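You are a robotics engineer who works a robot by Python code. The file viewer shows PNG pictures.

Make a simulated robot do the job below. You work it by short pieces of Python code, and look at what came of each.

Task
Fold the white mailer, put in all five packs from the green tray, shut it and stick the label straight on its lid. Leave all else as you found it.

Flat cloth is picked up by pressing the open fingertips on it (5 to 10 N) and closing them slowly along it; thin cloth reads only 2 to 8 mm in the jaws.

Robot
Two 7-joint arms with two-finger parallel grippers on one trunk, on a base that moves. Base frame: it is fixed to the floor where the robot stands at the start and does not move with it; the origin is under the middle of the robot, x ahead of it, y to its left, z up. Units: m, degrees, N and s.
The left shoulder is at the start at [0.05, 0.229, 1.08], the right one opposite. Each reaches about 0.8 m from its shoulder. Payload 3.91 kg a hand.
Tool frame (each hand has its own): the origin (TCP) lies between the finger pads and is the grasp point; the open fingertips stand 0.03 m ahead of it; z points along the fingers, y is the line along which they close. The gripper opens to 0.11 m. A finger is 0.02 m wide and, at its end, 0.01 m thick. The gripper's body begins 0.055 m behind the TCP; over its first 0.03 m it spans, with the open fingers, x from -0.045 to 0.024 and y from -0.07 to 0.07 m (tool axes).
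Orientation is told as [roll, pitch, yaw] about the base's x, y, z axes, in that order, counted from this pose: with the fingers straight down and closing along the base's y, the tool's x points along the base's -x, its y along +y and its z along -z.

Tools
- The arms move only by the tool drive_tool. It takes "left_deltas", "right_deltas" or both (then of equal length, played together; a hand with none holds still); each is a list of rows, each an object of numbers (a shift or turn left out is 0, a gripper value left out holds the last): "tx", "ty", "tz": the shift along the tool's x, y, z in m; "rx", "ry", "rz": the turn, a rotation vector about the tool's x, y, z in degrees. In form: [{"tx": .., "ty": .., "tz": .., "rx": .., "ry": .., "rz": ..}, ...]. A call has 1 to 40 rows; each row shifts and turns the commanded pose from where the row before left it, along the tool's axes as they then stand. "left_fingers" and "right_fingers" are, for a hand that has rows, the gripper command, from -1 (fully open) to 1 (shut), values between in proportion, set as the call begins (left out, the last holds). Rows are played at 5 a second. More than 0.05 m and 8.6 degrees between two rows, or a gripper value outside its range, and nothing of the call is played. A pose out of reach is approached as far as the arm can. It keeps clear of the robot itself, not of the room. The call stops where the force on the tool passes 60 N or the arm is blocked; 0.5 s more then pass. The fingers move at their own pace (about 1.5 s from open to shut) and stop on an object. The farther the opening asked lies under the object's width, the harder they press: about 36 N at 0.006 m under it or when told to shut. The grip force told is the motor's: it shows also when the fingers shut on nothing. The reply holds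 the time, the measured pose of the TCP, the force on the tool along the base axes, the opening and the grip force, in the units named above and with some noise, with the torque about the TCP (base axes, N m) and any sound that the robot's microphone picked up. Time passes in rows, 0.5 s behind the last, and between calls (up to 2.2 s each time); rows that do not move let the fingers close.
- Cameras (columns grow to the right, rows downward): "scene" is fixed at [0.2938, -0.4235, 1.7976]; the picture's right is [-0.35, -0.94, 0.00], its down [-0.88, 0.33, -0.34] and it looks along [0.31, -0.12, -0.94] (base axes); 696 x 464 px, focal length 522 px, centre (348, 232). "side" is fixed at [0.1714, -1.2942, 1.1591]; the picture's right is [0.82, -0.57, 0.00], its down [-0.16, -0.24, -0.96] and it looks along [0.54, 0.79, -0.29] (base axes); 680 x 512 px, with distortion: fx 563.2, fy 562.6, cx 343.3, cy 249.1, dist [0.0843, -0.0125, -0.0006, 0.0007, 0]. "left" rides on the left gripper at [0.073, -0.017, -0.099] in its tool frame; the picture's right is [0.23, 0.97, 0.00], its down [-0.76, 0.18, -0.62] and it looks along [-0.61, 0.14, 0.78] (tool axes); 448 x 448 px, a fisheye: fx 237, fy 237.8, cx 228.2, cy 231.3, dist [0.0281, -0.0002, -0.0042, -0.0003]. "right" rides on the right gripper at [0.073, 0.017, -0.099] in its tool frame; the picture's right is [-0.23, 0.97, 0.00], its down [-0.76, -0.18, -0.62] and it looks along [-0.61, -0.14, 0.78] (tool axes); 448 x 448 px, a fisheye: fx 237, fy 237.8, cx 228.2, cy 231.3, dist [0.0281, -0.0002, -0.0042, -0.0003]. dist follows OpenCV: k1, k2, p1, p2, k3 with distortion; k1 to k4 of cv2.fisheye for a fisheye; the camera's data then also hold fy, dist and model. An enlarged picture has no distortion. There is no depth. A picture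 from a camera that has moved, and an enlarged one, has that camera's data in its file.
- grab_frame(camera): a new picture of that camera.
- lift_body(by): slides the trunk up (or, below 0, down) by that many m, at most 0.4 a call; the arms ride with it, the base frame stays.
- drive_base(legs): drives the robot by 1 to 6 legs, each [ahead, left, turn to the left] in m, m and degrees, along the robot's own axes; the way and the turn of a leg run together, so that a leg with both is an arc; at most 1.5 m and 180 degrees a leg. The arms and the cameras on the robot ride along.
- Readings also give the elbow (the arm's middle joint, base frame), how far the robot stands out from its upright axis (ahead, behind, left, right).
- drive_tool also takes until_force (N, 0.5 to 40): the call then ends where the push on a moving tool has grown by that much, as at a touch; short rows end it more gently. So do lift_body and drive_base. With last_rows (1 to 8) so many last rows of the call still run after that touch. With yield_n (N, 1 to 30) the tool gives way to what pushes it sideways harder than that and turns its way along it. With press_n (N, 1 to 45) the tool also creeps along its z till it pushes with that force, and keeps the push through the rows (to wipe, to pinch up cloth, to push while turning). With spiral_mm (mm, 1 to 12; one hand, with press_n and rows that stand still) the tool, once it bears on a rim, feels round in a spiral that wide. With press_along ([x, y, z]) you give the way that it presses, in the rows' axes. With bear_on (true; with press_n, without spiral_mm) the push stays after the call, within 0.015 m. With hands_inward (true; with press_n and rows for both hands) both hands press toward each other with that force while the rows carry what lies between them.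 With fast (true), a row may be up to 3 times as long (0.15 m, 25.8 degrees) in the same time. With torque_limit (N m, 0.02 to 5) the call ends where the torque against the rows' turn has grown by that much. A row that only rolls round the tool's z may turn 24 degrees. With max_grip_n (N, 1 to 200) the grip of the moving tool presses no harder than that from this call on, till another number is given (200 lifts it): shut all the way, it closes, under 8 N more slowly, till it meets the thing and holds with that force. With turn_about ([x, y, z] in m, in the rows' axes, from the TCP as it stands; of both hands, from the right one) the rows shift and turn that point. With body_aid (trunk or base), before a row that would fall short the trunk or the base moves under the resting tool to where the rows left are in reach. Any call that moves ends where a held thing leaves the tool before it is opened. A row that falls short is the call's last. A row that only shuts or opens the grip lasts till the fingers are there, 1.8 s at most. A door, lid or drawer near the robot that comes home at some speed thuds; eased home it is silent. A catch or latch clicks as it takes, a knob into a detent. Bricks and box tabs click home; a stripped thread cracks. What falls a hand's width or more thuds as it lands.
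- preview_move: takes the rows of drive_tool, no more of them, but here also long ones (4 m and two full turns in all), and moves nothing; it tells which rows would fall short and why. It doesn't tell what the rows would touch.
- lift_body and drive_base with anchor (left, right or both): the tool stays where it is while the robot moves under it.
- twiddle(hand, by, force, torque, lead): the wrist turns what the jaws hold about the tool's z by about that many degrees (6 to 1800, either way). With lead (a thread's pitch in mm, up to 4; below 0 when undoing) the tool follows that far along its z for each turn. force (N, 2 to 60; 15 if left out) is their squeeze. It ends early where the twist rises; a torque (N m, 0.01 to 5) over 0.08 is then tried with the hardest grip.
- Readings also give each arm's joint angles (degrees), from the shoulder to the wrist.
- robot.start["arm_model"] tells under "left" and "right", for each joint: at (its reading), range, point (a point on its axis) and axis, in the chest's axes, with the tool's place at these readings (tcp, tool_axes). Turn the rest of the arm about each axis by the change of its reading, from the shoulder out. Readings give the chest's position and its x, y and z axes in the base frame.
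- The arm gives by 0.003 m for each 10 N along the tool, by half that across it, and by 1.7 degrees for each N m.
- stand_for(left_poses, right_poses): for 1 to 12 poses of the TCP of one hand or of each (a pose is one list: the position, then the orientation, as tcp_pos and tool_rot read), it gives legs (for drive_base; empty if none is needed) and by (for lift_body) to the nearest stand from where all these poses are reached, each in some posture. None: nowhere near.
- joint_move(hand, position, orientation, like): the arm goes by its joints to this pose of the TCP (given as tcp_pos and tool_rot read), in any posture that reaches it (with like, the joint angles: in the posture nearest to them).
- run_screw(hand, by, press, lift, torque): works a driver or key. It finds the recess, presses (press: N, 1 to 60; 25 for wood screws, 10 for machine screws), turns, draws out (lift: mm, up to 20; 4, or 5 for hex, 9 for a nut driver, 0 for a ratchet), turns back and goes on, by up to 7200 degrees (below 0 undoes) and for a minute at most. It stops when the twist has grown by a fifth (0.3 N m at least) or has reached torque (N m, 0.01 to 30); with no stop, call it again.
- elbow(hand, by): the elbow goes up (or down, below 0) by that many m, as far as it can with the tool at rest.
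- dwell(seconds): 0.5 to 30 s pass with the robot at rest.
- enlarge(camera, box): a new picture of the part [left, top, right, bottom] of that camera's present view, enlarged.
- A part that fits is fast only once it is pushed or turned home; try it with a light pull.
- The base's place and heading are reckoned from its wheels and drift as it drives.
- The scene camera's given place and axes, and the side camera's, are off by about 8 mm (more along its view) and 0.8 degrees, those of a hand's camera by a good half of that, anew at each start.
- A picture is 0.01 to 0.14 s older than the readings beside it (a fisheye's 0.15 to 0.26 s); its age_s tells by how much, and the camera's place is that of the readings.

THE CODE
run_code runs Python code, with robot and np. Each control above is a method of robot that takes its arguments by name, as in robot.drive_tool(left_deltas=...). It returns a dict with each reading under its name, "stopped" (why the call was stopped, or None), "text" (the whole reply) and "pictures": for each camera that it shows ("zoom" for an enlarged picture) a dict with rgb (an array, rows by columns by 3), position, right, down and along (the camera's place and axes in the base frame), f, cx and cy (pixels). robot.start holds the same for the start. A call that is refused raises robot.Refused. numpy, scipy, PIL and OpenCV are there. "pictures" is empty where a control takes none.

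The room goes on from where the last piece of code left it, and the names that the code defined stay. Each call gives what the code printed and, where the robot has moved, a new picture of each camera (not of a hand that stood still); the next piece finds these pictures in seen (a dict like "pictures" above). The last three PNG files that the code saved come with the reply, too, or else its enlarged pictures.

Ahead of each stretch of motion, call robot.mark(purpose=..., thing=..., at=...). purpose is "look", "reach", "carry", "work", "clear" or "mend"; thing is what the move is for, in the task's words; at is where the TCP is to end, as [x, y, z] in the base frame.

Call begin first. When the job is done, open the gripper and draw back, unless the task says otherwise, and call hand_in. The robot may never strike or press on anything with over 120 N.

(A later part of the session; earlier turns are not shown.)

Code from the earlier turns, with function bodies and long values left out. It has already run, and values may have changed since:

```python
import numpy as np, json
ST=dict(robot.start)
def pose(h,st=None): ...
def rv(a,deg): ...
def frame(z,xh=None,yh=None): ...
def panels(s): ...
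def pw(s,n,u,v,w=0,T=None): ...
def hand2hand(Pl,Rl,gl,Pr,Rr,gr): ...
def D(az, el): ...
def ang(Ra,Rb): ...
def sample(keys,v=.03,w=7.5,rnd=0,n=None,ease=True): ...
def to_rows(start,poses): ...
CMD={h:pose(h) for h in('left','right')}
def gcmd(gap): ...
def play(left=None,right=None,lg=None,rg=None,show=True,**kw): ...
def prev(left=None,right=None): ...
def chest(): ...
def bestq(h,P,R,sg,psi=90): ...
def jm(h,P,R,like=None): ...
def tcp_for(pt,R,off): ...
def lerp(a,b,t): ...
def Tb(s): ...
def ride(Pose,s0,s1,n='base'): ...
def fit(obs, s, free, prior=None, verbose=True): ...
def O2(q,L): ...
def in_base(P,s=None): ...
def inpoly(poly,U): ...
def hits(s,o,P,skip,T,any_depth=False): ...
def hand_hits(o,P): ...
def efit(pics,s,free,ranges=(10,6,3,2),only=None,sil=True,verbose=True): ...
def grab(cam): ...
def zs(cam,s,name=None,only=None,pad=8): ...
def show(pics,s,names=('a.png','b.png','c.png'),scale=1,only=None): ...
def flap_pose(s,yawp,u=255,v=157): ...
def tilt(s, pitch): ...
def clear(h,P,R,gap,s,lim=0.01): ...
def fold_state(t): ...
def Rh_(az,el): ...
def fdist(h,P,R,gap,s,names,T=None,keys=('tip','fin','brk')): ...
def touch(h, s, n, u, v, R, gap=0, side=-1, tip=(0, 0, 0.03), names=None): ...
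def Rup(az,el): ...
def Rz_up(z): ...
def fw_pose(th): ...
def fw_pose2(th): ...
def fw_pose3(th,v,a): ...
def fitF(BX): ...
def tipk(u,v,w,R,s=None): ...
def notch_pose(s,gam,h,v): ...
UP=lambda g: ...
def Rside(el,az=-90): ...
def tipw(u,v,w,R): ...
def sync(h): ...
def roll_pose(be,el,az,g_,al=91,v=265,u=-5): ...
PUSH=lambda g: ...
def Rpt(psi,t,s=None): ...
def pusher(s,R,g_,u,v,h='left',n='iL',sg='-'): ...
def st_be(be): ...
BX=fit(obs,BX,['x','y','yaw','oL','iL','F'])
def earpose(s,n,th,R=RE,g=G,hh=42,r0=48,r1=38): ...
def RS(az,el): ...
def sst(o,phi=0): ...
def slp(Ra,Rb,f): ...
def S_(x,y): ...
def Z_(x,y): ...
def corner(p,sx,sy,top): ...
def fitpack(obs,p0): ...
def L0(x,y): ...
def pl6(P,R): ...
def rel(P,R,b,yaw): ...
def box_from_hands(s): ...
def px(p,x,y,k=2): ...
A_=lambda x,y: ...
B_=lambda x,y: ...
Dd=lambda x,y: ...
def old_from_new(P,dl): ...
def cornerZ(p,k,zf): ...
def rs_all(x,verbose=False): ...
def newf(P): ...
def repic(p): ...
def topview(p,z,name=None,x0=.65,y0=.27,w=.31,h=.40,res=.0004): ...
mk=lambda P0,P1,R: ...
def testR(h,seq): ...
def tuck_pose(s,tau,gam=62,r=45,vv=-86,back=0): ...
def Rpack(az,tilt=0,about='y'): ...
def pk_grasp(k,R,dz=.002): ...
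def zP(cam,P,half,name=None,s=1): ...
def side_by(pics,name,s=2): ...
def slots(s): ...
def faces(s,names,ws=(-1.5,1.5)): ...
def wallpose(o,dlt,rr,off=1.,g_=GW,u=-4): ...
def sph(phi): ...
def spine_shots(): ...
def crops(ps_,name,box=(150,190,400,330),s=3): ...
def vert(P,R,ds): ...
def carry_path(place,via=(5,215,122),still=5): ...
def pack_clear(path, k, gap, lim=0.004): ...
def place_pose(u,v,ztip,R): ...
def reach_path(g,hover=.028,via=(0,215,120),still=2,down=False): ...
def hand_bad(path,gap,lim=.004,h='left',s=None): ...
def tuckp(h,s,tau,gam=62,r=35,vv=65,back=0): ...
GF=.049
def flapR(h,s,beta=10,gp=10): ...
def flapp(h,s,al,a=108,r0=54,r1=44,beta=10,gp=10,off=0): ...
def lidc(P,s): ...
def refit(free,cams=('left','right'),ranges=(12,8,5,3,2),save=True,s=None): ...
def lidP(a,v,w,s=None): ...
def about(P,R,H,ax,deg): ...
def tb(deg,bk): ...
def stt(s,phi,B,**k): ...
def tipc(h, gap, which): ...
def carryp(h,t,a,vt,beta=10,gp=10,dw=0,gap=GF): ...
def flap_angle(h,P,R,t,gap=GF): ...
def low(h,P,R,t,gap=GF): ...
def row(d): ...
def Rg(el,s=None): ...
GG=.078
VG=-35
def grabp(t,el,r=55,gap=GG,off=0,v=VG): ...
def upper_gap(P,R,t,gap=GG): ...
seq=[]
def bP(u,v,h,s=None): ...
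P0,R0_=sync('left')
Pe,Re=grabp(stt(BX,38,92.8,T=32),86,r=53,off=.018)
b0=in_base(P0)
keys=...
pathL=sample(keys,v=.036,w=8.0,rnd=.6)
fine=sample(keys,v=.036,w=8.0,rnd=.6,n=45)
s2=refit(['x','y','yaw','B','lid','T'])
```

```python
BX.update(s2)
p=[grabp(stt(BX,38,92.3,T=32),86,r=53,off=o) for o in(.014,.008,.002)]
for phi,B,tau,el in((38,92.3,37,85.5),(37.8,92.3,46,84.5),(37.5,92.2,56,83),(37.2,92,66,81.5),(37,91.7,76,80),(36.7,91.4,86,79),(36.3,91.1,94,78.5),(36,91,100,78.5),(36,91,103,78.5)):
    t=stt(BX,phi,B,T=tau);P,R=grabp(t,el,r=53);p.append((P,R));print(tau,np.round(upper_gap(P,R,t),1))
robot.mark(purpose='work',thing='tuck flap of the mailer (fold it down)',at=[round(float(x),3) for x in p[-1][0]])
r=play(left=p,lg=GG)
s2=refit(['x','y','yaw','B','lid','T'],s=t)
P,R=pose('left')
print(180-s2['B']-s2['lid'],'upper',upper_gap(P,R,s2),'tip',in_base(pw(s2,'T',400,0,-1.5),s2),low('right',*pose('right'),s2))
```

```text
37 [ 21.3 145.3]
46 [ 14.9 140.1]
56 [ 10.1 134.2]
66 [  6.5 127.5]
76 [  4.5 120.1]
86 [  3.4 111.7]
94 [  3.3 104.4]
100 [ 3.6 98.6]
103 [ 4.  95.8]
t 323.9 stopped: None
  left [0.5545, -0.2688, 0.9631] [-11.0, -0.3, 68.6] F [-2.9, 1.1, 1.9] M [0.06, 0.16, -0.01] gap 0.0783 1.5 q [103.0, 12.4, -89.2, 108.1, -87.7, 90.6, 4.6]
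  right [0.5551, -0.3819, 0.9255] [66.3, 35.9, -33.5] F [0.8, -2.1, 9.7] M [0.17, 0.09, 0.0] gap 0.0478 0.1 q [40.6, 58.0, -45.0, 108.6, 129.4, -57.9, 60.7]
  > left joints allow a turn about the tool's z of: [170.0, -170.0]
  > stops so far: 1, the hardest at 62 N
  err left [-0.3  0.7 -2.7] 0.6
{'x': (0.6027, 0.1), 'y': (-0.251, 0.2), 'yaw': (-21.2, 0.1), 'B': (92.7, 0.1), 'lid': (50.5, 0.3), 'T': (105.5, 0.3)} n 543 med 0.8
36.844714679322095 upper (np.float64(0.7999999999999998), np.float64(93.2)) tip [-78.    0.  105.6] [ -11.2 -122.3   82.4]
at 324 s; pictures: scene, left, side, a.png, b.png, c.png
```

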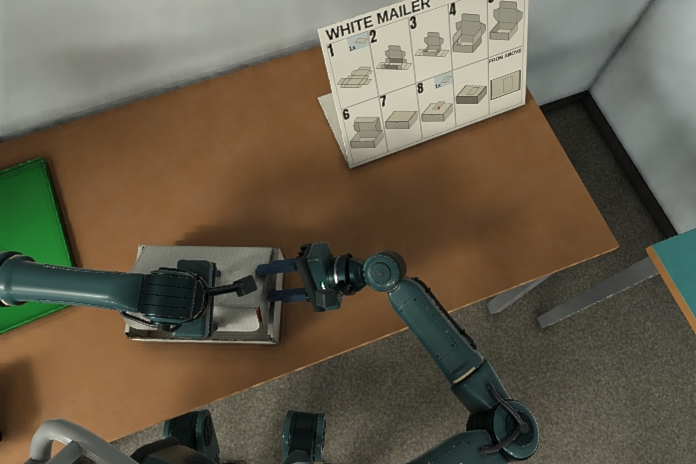

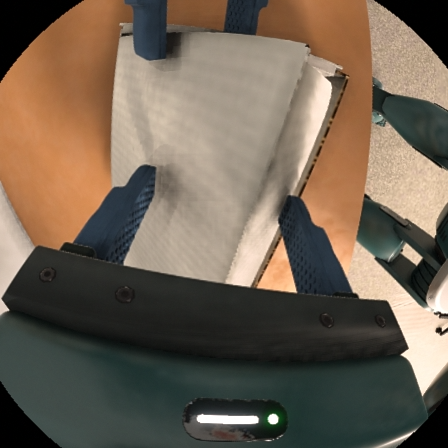

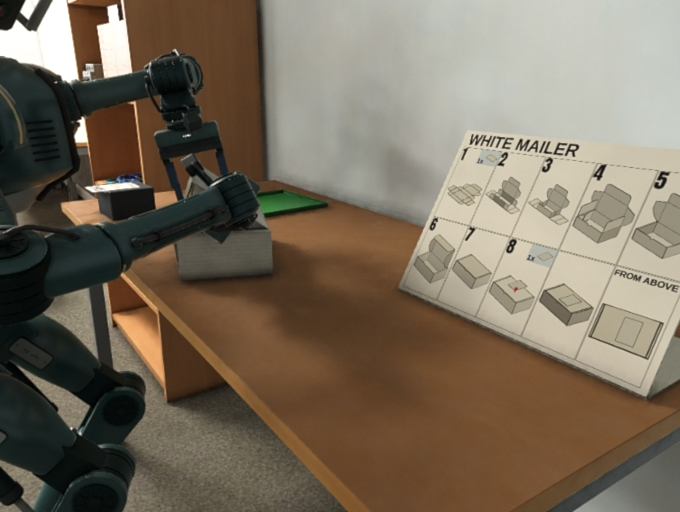

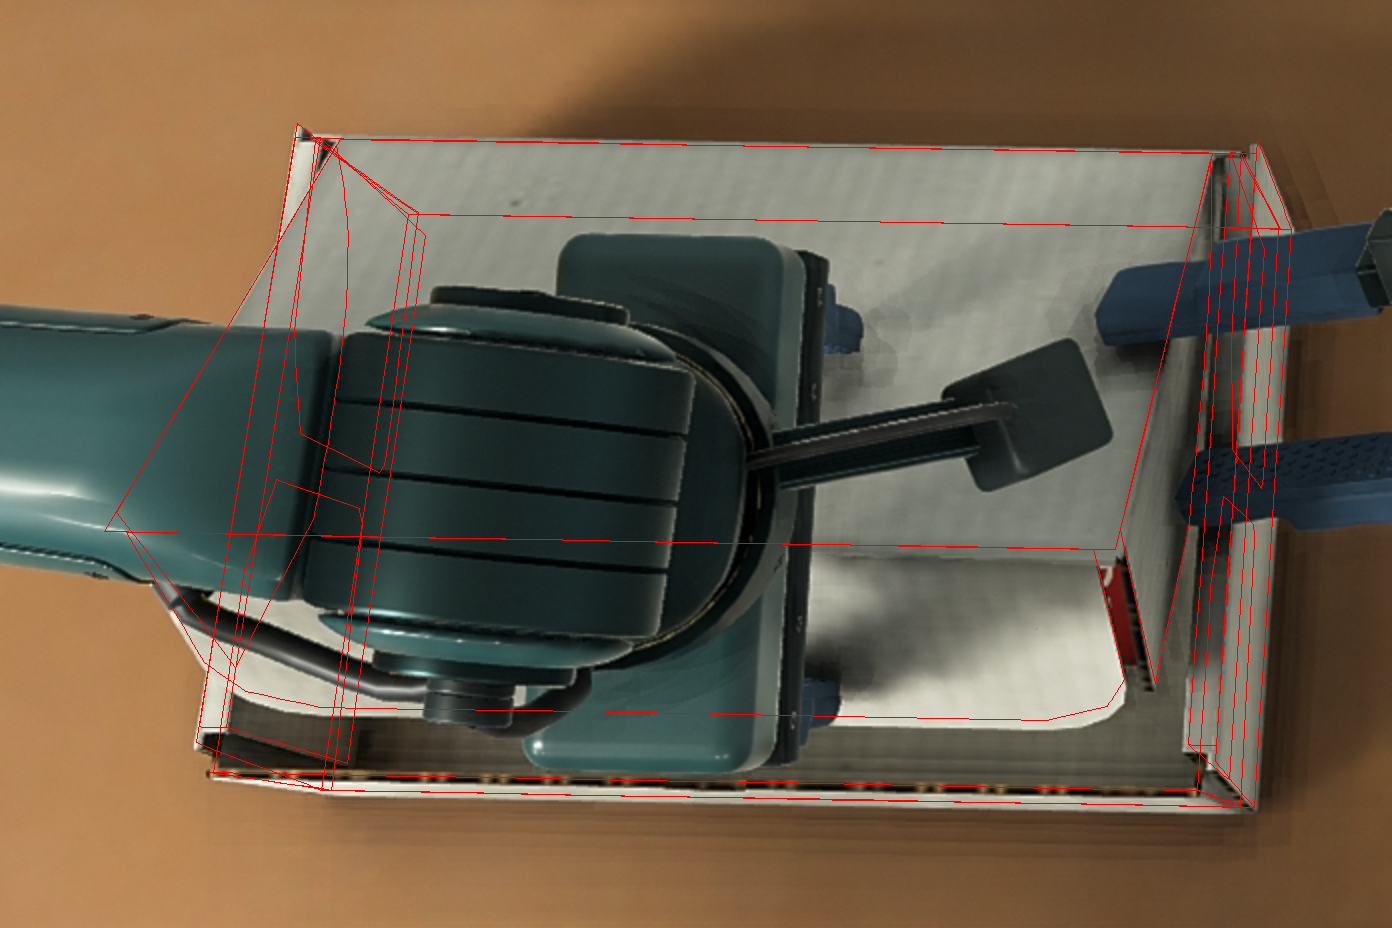

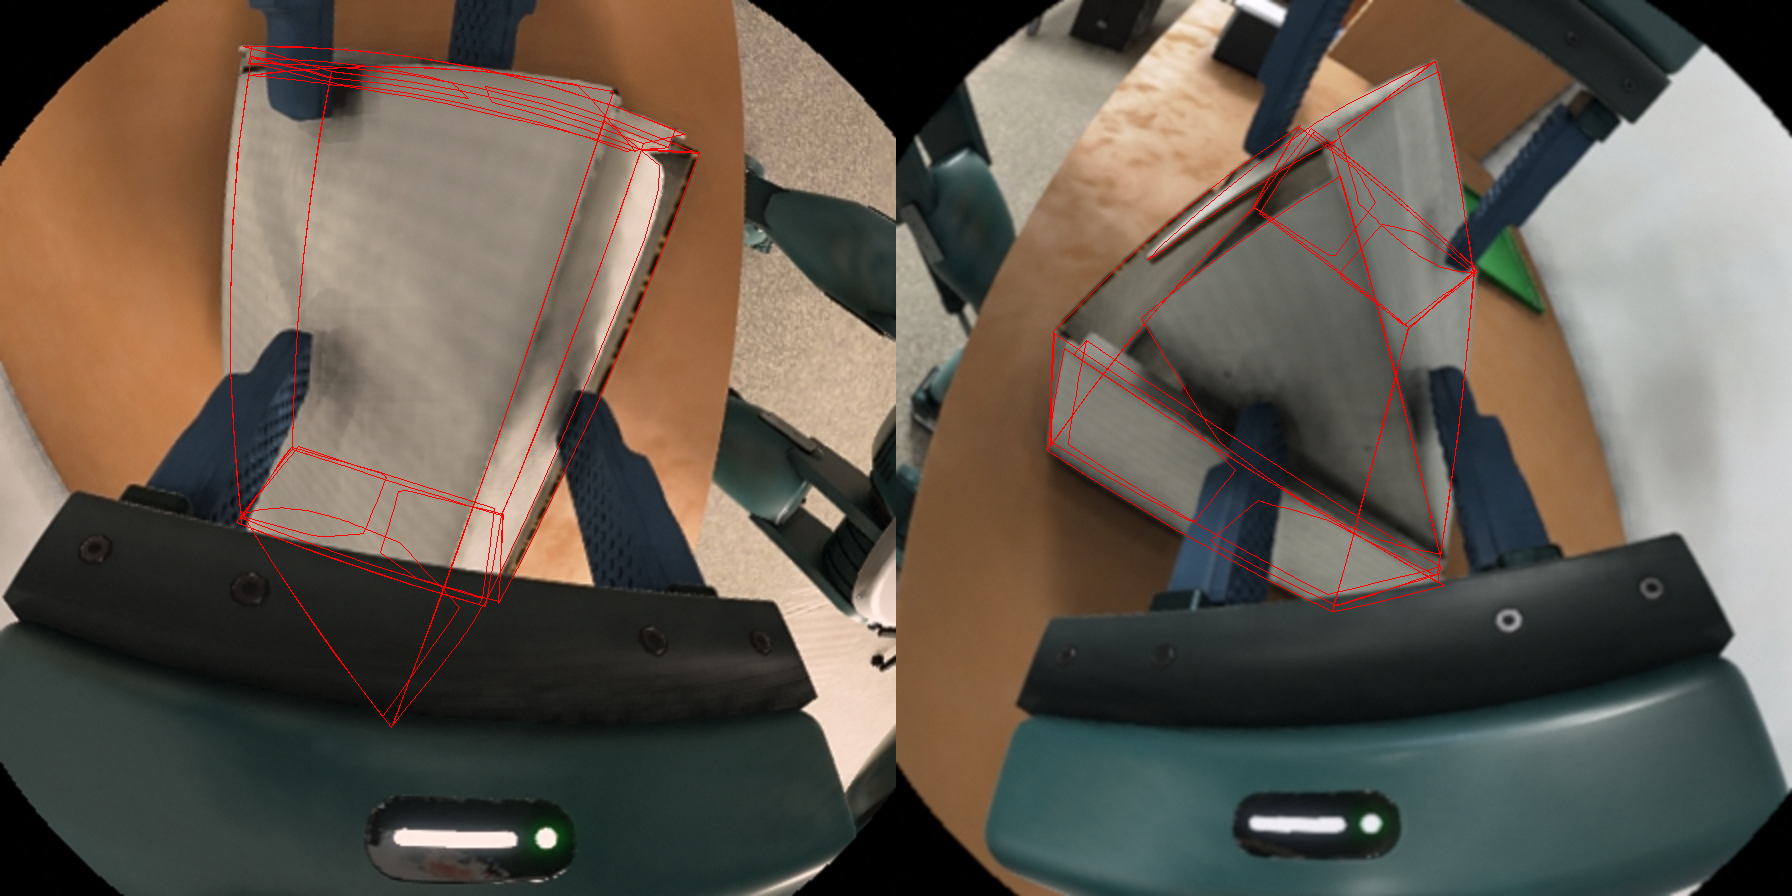

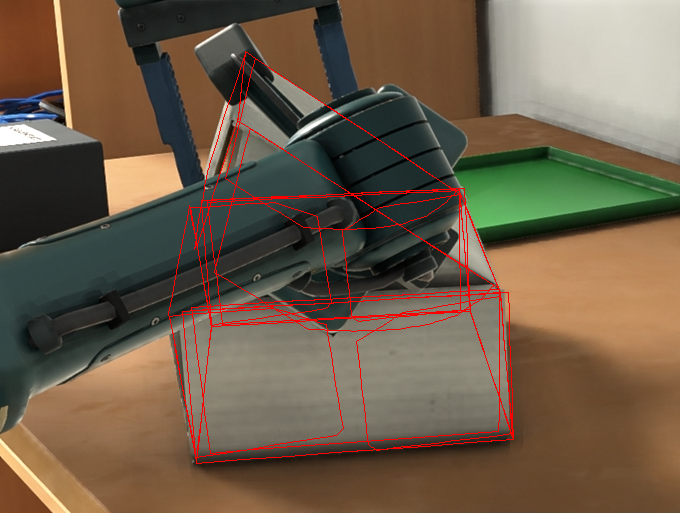

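```python
BX.update(s2)
H0=pw(BX,'lid',164,0,0);axl=panels(BX)['base'][0][:,1]
Pc,Rc=CMD['left']
p=[about(Pc,Rc,H0,-axl,x) for x in(1.5,3.5,5.5,7.5,9.5,11.2,12.5)]
P,R=p[-1];off_=pose('left')[0]-Pc
print('finger corners',[in_base(P+off_+R@np.array([0,GG/2+y,.03])) for y in(0,.01)])
robot.mark(purpose='work',thing='mailer lid (lower it, tuck inside)',at=[round(float(x),3) for x in p[-1][0]])
r=play(left=p,until_force=14)
s2=refit(['x','y','yaw','B','lid','T'],s=stt(BX,24.5,92,T=104))
P,R=pose('left')
print(180-s2['B']-s2['lid'],'upper',upper_gap(P,R,s2),'tip',in_base(pw(s2,'T',400,0,-1.5),s2),low('right',*pose('right'),s2))
print('finger corners',[in_base(P+R@np.array([0,GG/2+y,.03]),s2) for y in(0,.01)])
```

```text
finger corners [array([-77. , -33.9,  90.7]), array([-86.1, -33.9,  86.7])]
t 325.7 stopped: None
  left [0.5416, -0.2645, 0.9397] [-24.3, -0.1, 68.9] F [-0.9, -0.2, 2.9] M [0.04, -0.02, 0.01] gap 0.0786 2.7 q [103.9, 10.8, -94.7, 118.9, -102.3, 88.8, 17.8]
  right [0.5549, -0.3824, 0.9259] [66.4, 35.9, -33.4] F [-0.5, -1.5, 10.4] M [0.19, 0.05, 0.03] gap 0.0478 0.1 q [40.6, 58.0, -45.0, 108.6, 129.4, -57.9, 60.7]
  > left joints allow a turn about the tool's z of: [190.0, -160.0]
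  > stops so far: 1, the hardest at 62 N
  err left [ 0.9 -0.4  1.1] 0.4
{'x': (0.6028, 0.2), 'y': (-0.2511, 0.2), 'yaw': (-21.3, 0.1), 'B': (93.0, 0.1), 'lid': (58.6, 0.2), 'T': (113.6, 2.5)} n 489 med 0.77
28.462091538280568 upper (np.float64(-1.2), np.float64(94.0)) tip [-69.5  -0.   80.6] [ -11.1 -122.7   82.8]
finger corners [array([-75.3, -34.7,  94.4]), array([-84.4, -34.8,  90.3])]
at 326 s; pictures: scene, left, side, a.png, b.png, c.png
```

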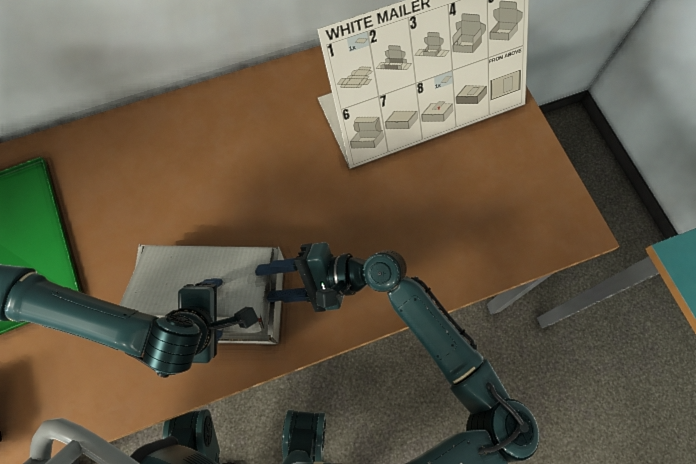

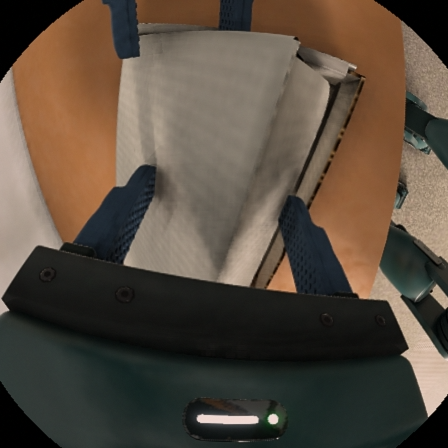

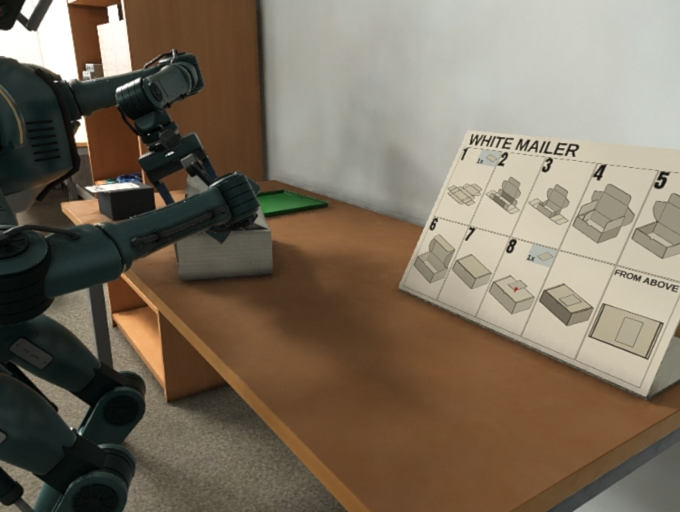

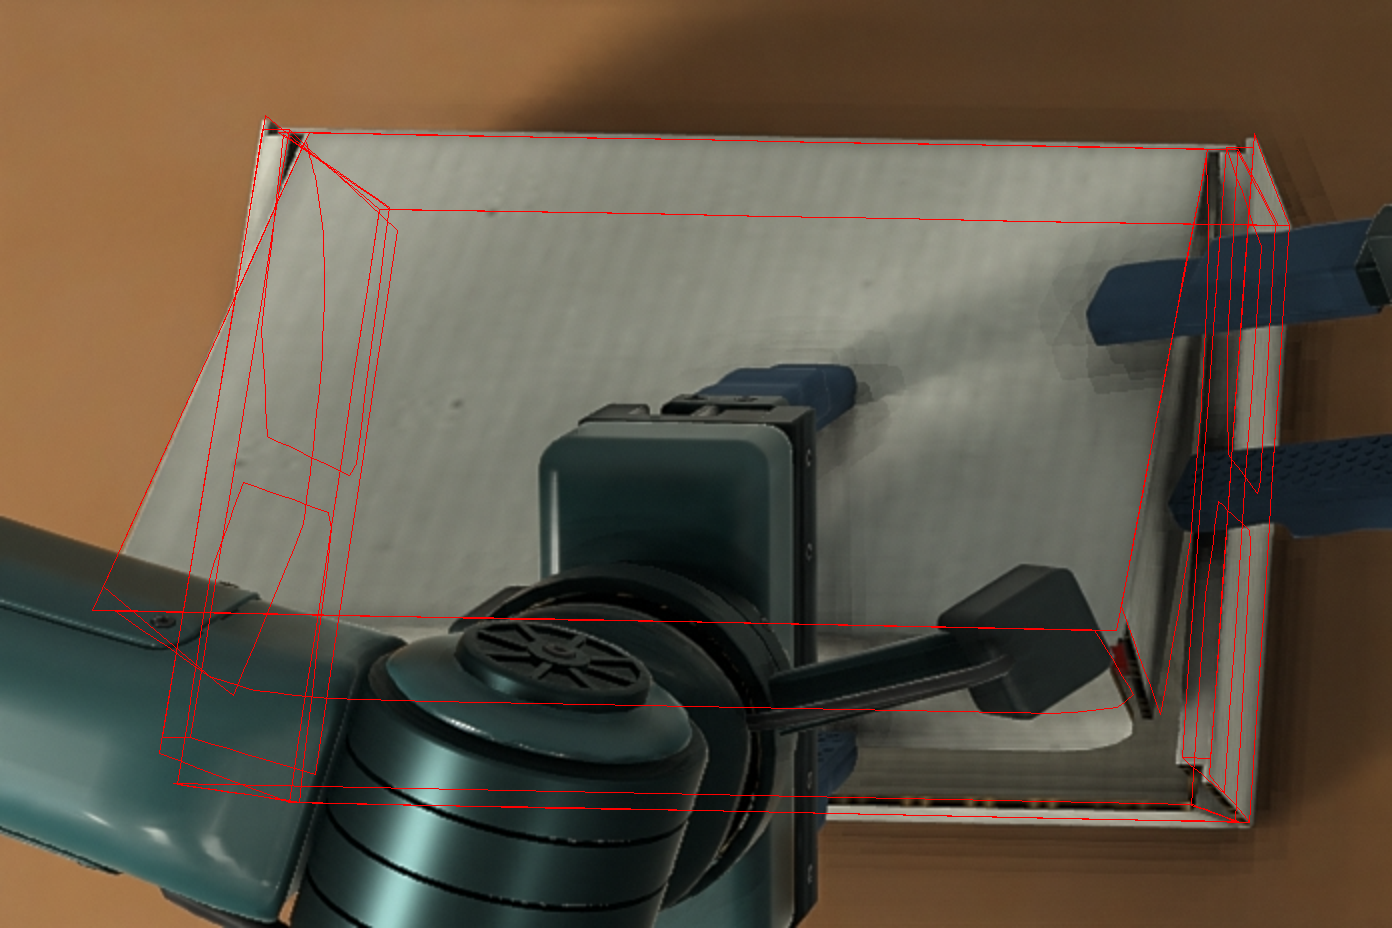

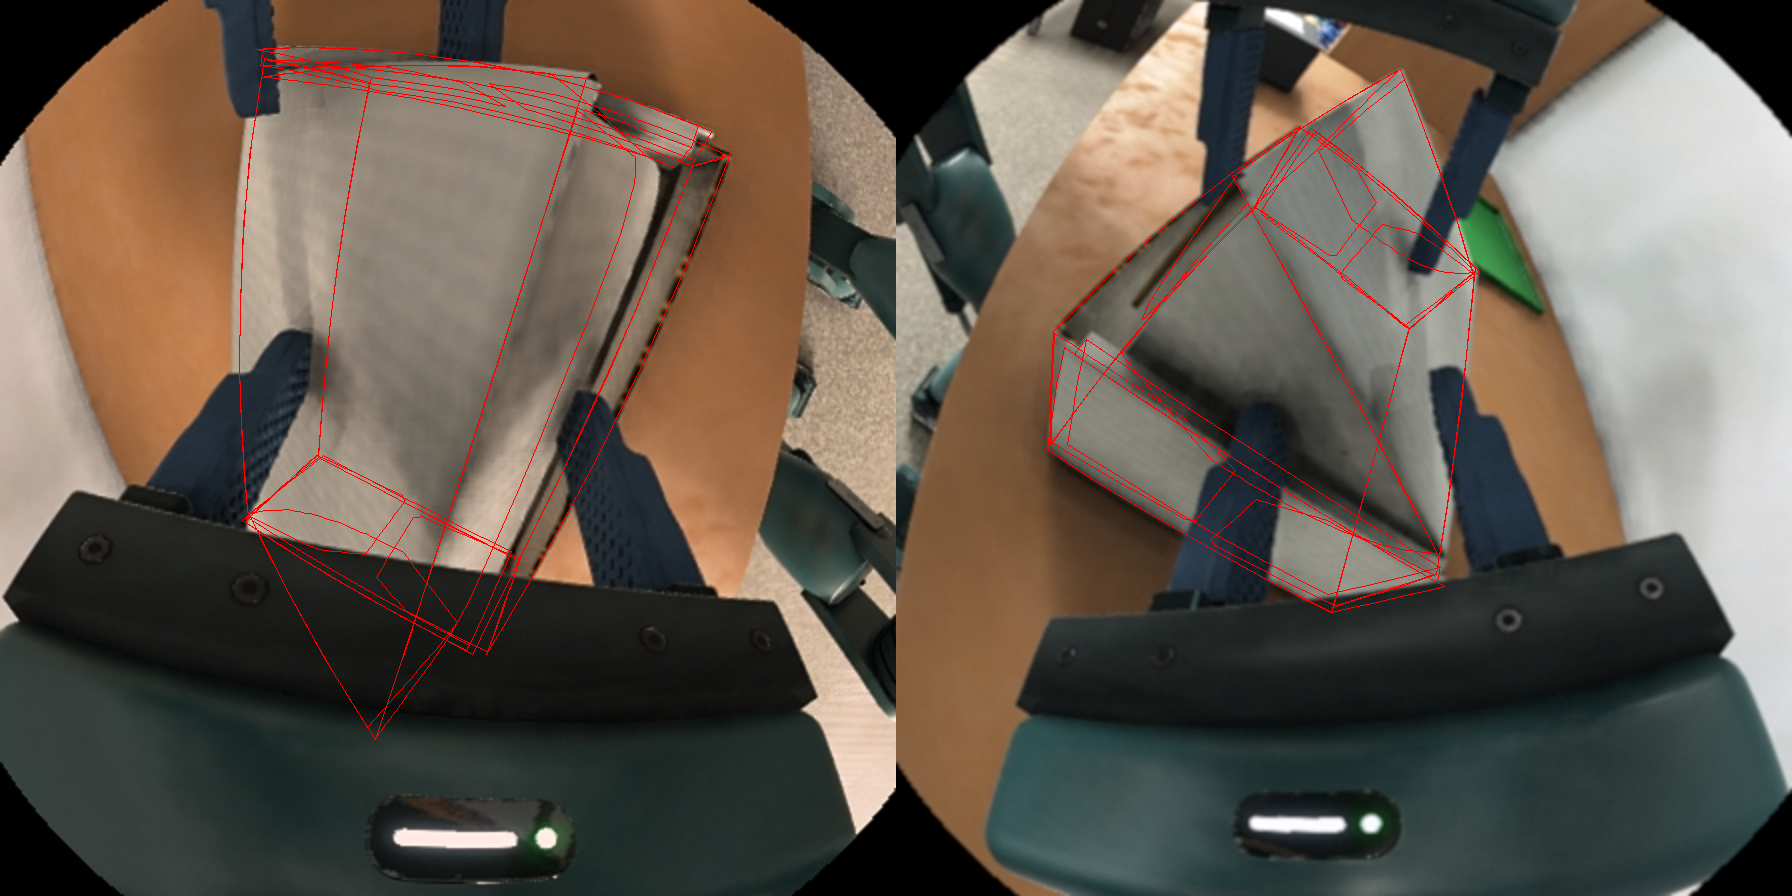

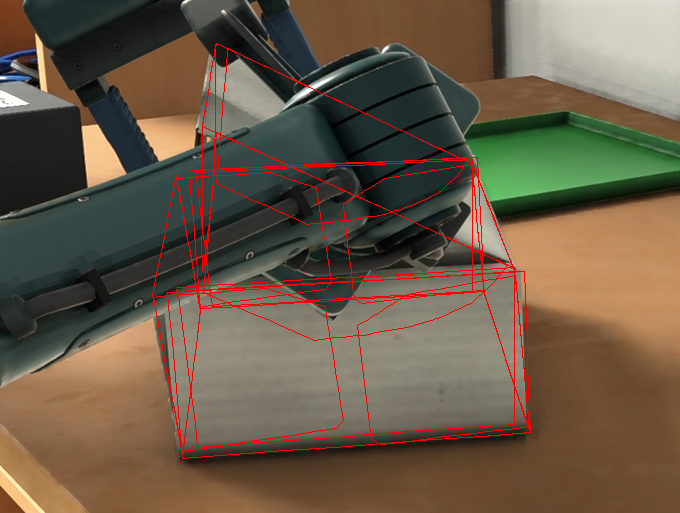

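```python
s2['T']=106;BX.update(s2)
Pm,Rm=pose('left');Pc,Rc=CMD['left']
def closep(phi,el,a=94,dw=0):
    t=stt(BX,phi,93);R=Rg(el,t)
    return pw(t,'lid',164+a,-35,-1.5+dw)-R@np.array([0,-GG/2,.03]),R
print('now',in_base(Pc),in_base(Pm),in_base(closep(28.4,65.7)[0]))
pl=[]
for phi,el in((27,65.7),(25,66.5),(23,68),(20.5,70.5),(18,73.5),(15,77),(12,80.5),(9,84),(6,87.5),(3.5,90),(1.5,92),(0.3,93)):
    P,R=closep(phi,el,dw=.5);pl.append((P,R))
    print(phi,[in_base(P+R@np.array([0,GG/2+y,.03]))[[0,2]] for y in(0,.01)])
Pr,Rr=sync('right');b0=in_base(Pr);print(b0,in_base(pose('right')[0]))
pr=[(bP(b0[0],b0[1]-dv,b0[2]+dh),Rr) for dv,dh in((0,0),(0,0),(0,1),(1,4),(5,7),(10,9),(15,11),(20,13),(24,16),(28,19),(31,23),(33,26))]
robot.mark(purpose='work',thing='mailer lid (press it shut)',at=[round(float(x),3) for x in pl[-1][0]])
r=play(left=pl,right=pr,until_force=16)
s2=refit(['x','y','yaw','B','lid'],s=stt(BX,2,92,T=90))
P,R=pose('left')
print(180-s2['B']-s2['lid'],'upper',upper_gap(P,R,s2))
```

```text
now [-52.1 -34.7 137.8] [-52.1 -34.7 137.8] [-51.6 -35.  138.7]
27 [array([-76.2,  92.9]), array([-85.3,  88.7])]
25 [array([-78.1,  90.9]), array([-87.2,  86.9])]
23 [array([-80.2,  89.8]), array([-89.5,  86.1])]
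20.5 [array([-83. ,  89.2]), array([-92.4,  85.9])]
18 [array([-85.6,  89.2]), array([-95.2,  86.4])]
15 [array([-88.3,  89.1]), array([-98. ,  86.9])]
12 [array([-90.4,  89. ]), array([-100.3,   87.4])]
9 [array([-92. ,  88.9]), array([-102. ,   87.9])]
6 [array([-93.1,  88.8]), array([-103.1,   88.4])]
3.5 [array([-93.5,  88.1]), array([-103.5,   88.1])]
1.5 [array([-93.7,  87.6]), array([-103.7,   87.9])]
0.3 [array([-93.7,  87. ]), array([-103.6,   87.5])]
[   3.1 -138.8  122.2] [   3.1 -139.7  124. ]
t 327.6 stopped: stopped in row 7 (left hand): the held thing left the tool; the commanded pose is now the measured one
  left [0.5372, -0.2625, 0.9306] [-16.2, -0.1, 68.4] F [0.2, -0.3, 0.7] M [-0.01, 0.0, 0.03] gap 0.0779 0.0 q [101.4, 11.5, -93.2, 115.6, -96.1, 88.0, 13.0]
  right [0.5526, -0.3878, 0.9289] [65.8, 35.8, -33.8] F [-1.3, -0.9, 0.1] M [-0.01, -0.03, -0.01] gap 0.0488 0.0 q [40.6, 58.9, -44.5, 108.9, 129.7, -58.6, 61.0]
  > left joints allow a turn about the tool's z of: [180.0, -160.0]
  > right joints allow a turn about the tool's z of: [120.0, -250.0]
  > stops so far: 1, the hardest at 62 N
  > stopped in row 7 (left hand): the held thing left the tool; the commanded pose is now the measured one
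  err left [-3.3  1.9 13.8] 19.2
  err right [  9.4  24.5 -21.2] 0.5
{'x': (0.6007, 0.2), 'y': (-0.2498, 0.2), 'yaw': (-21.0, 0.1), 'B': (90.7, 0.2), 'lid': (84.1, 0.5)} n 472 med 0.94
5.240590375314312 upper (np.float64(19.4), np.float64(92.8))
at 328 s; pictures: scene, right, left, side, a.png, b.png, c.png
```

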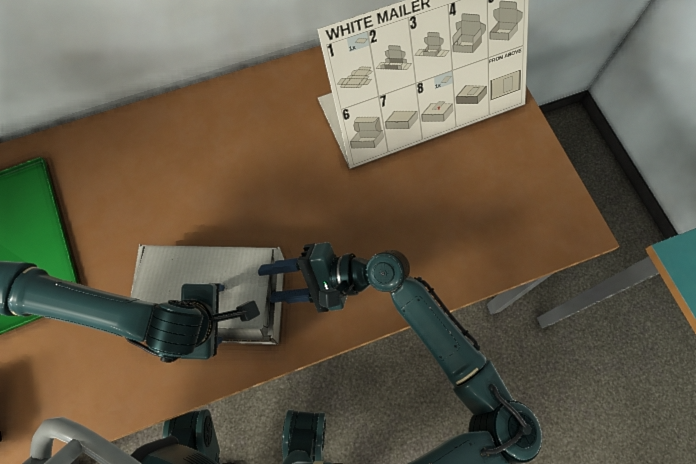

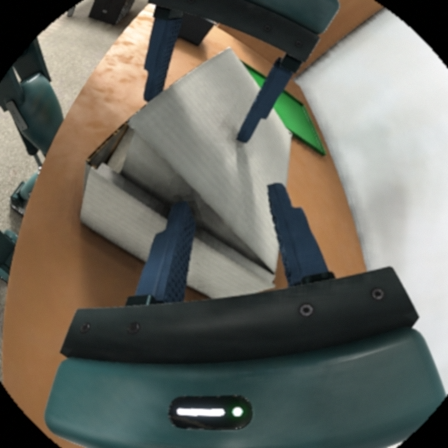

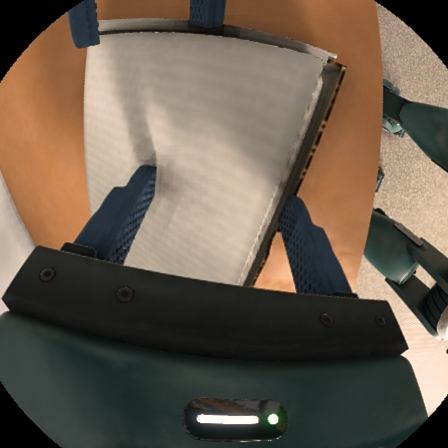

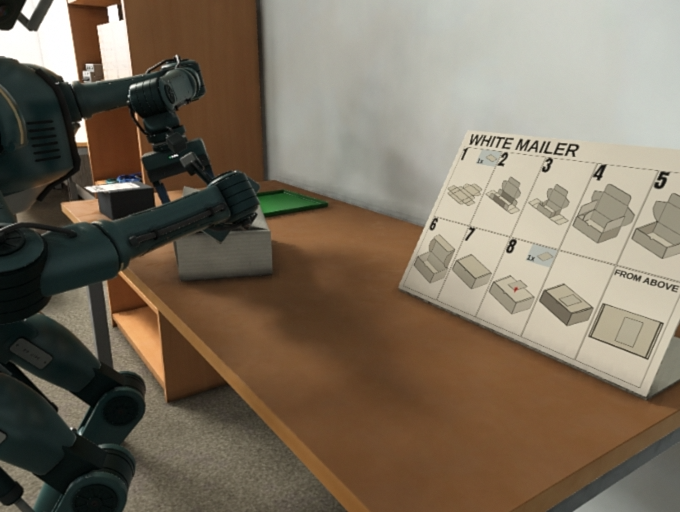

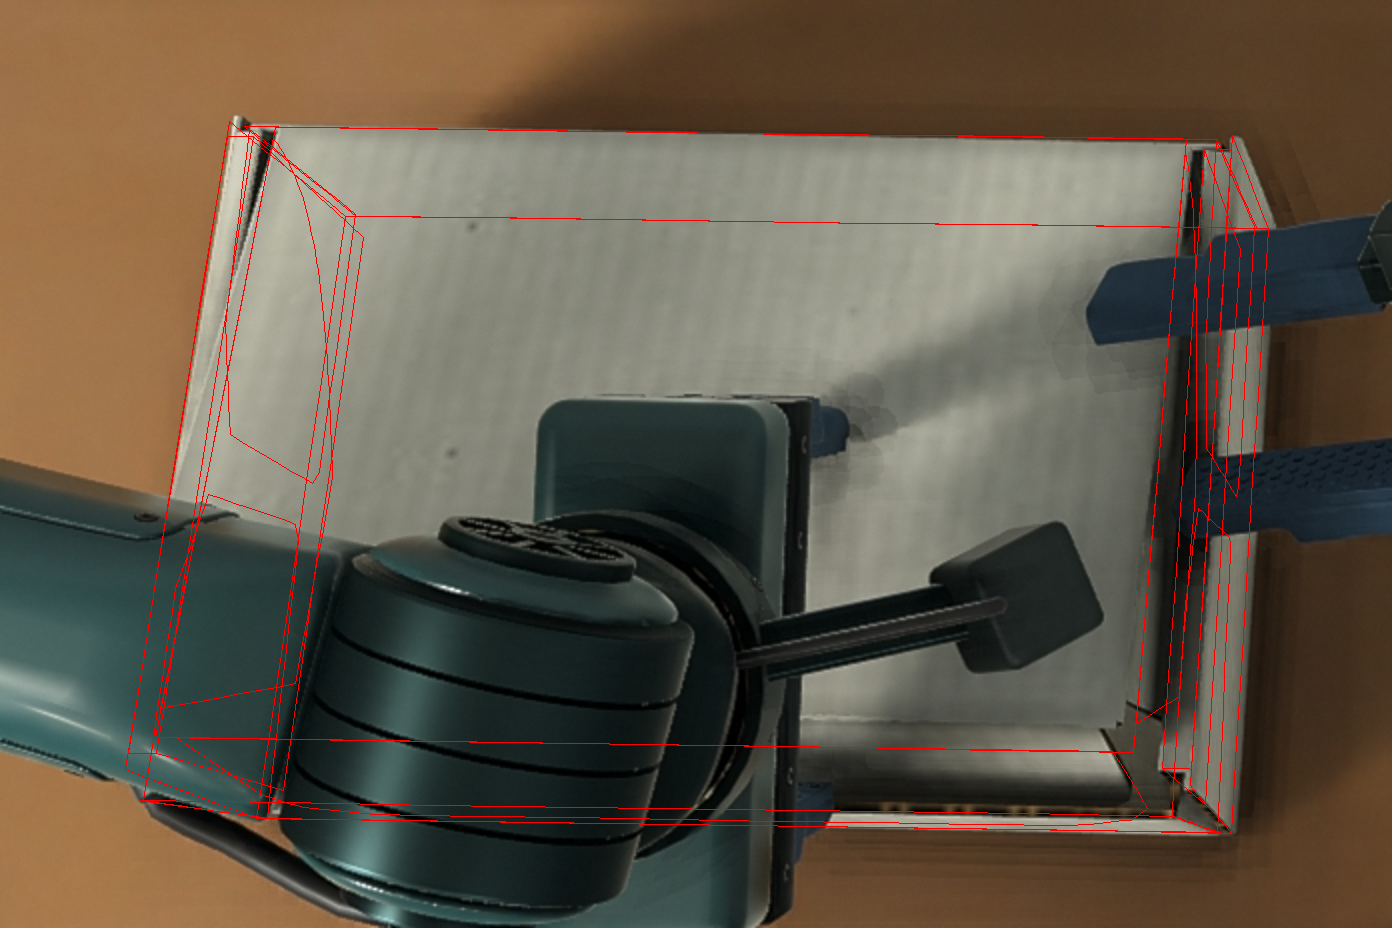

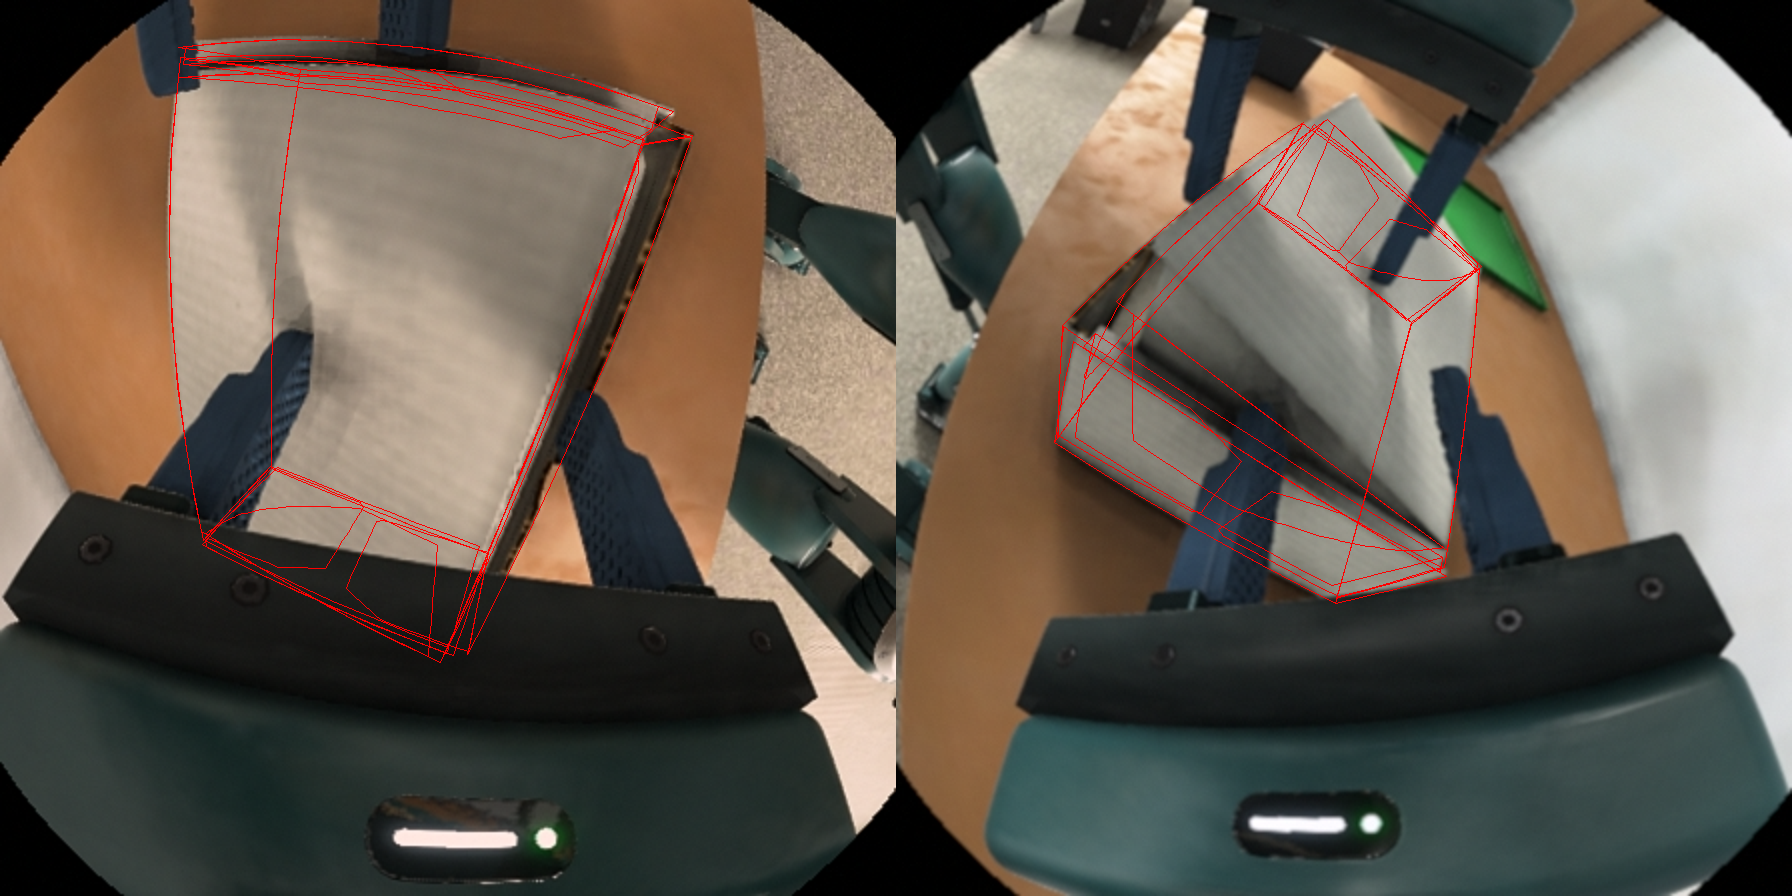

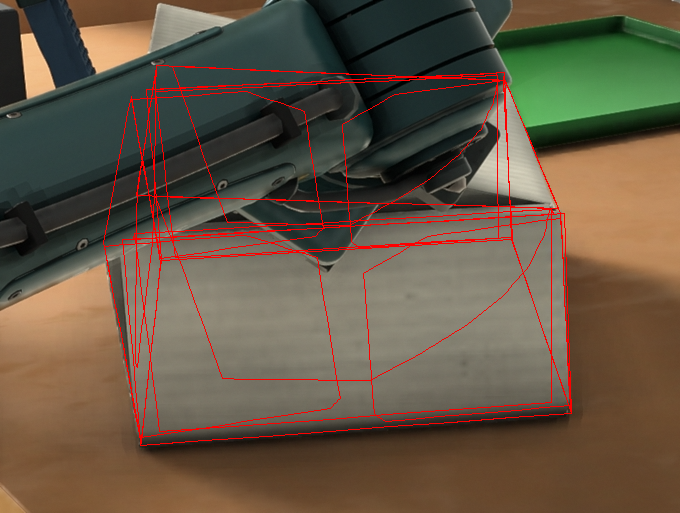

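```python
s2=refit(['x','y','yaw','B','lid','T'],s=stt(BX,17,92,T=96),ranges=(8,5,3,2))
P,R=pose('left')
print(180-s2['B']-s2['lid'],'upper',upper_gap(P,R,s2),'tip',in_base(pw(s2,'T',400,0,-1.5),s2),low('right',*pose('right'),s2))
print('finger corners',[in_base(P+R@np.array([0,GG/2+y,.03]),s2) for y in(0,.01)])
```

```text
{'x': (0.6009, 0.2), 'y': (-0.2502, 0.2), 'yaw': (-21.2, 0.1), 'B': (91.5, 0.2), 'lid': (73.3, 0.4), 'T': (94.2, 0.3)} n 504 med 0.9
15.18245341154882 upper (np.float64(3.3), np.float64(94.1)) tip [-89.2  -0.   47.8] [  -9.5 -129.    85.7]
finger corners [array([-84. , -34.2,  89. ]), array([-93.6, -34.1,  86.2])]
at 328 s; pictures: a.png, b.png, c.png
```

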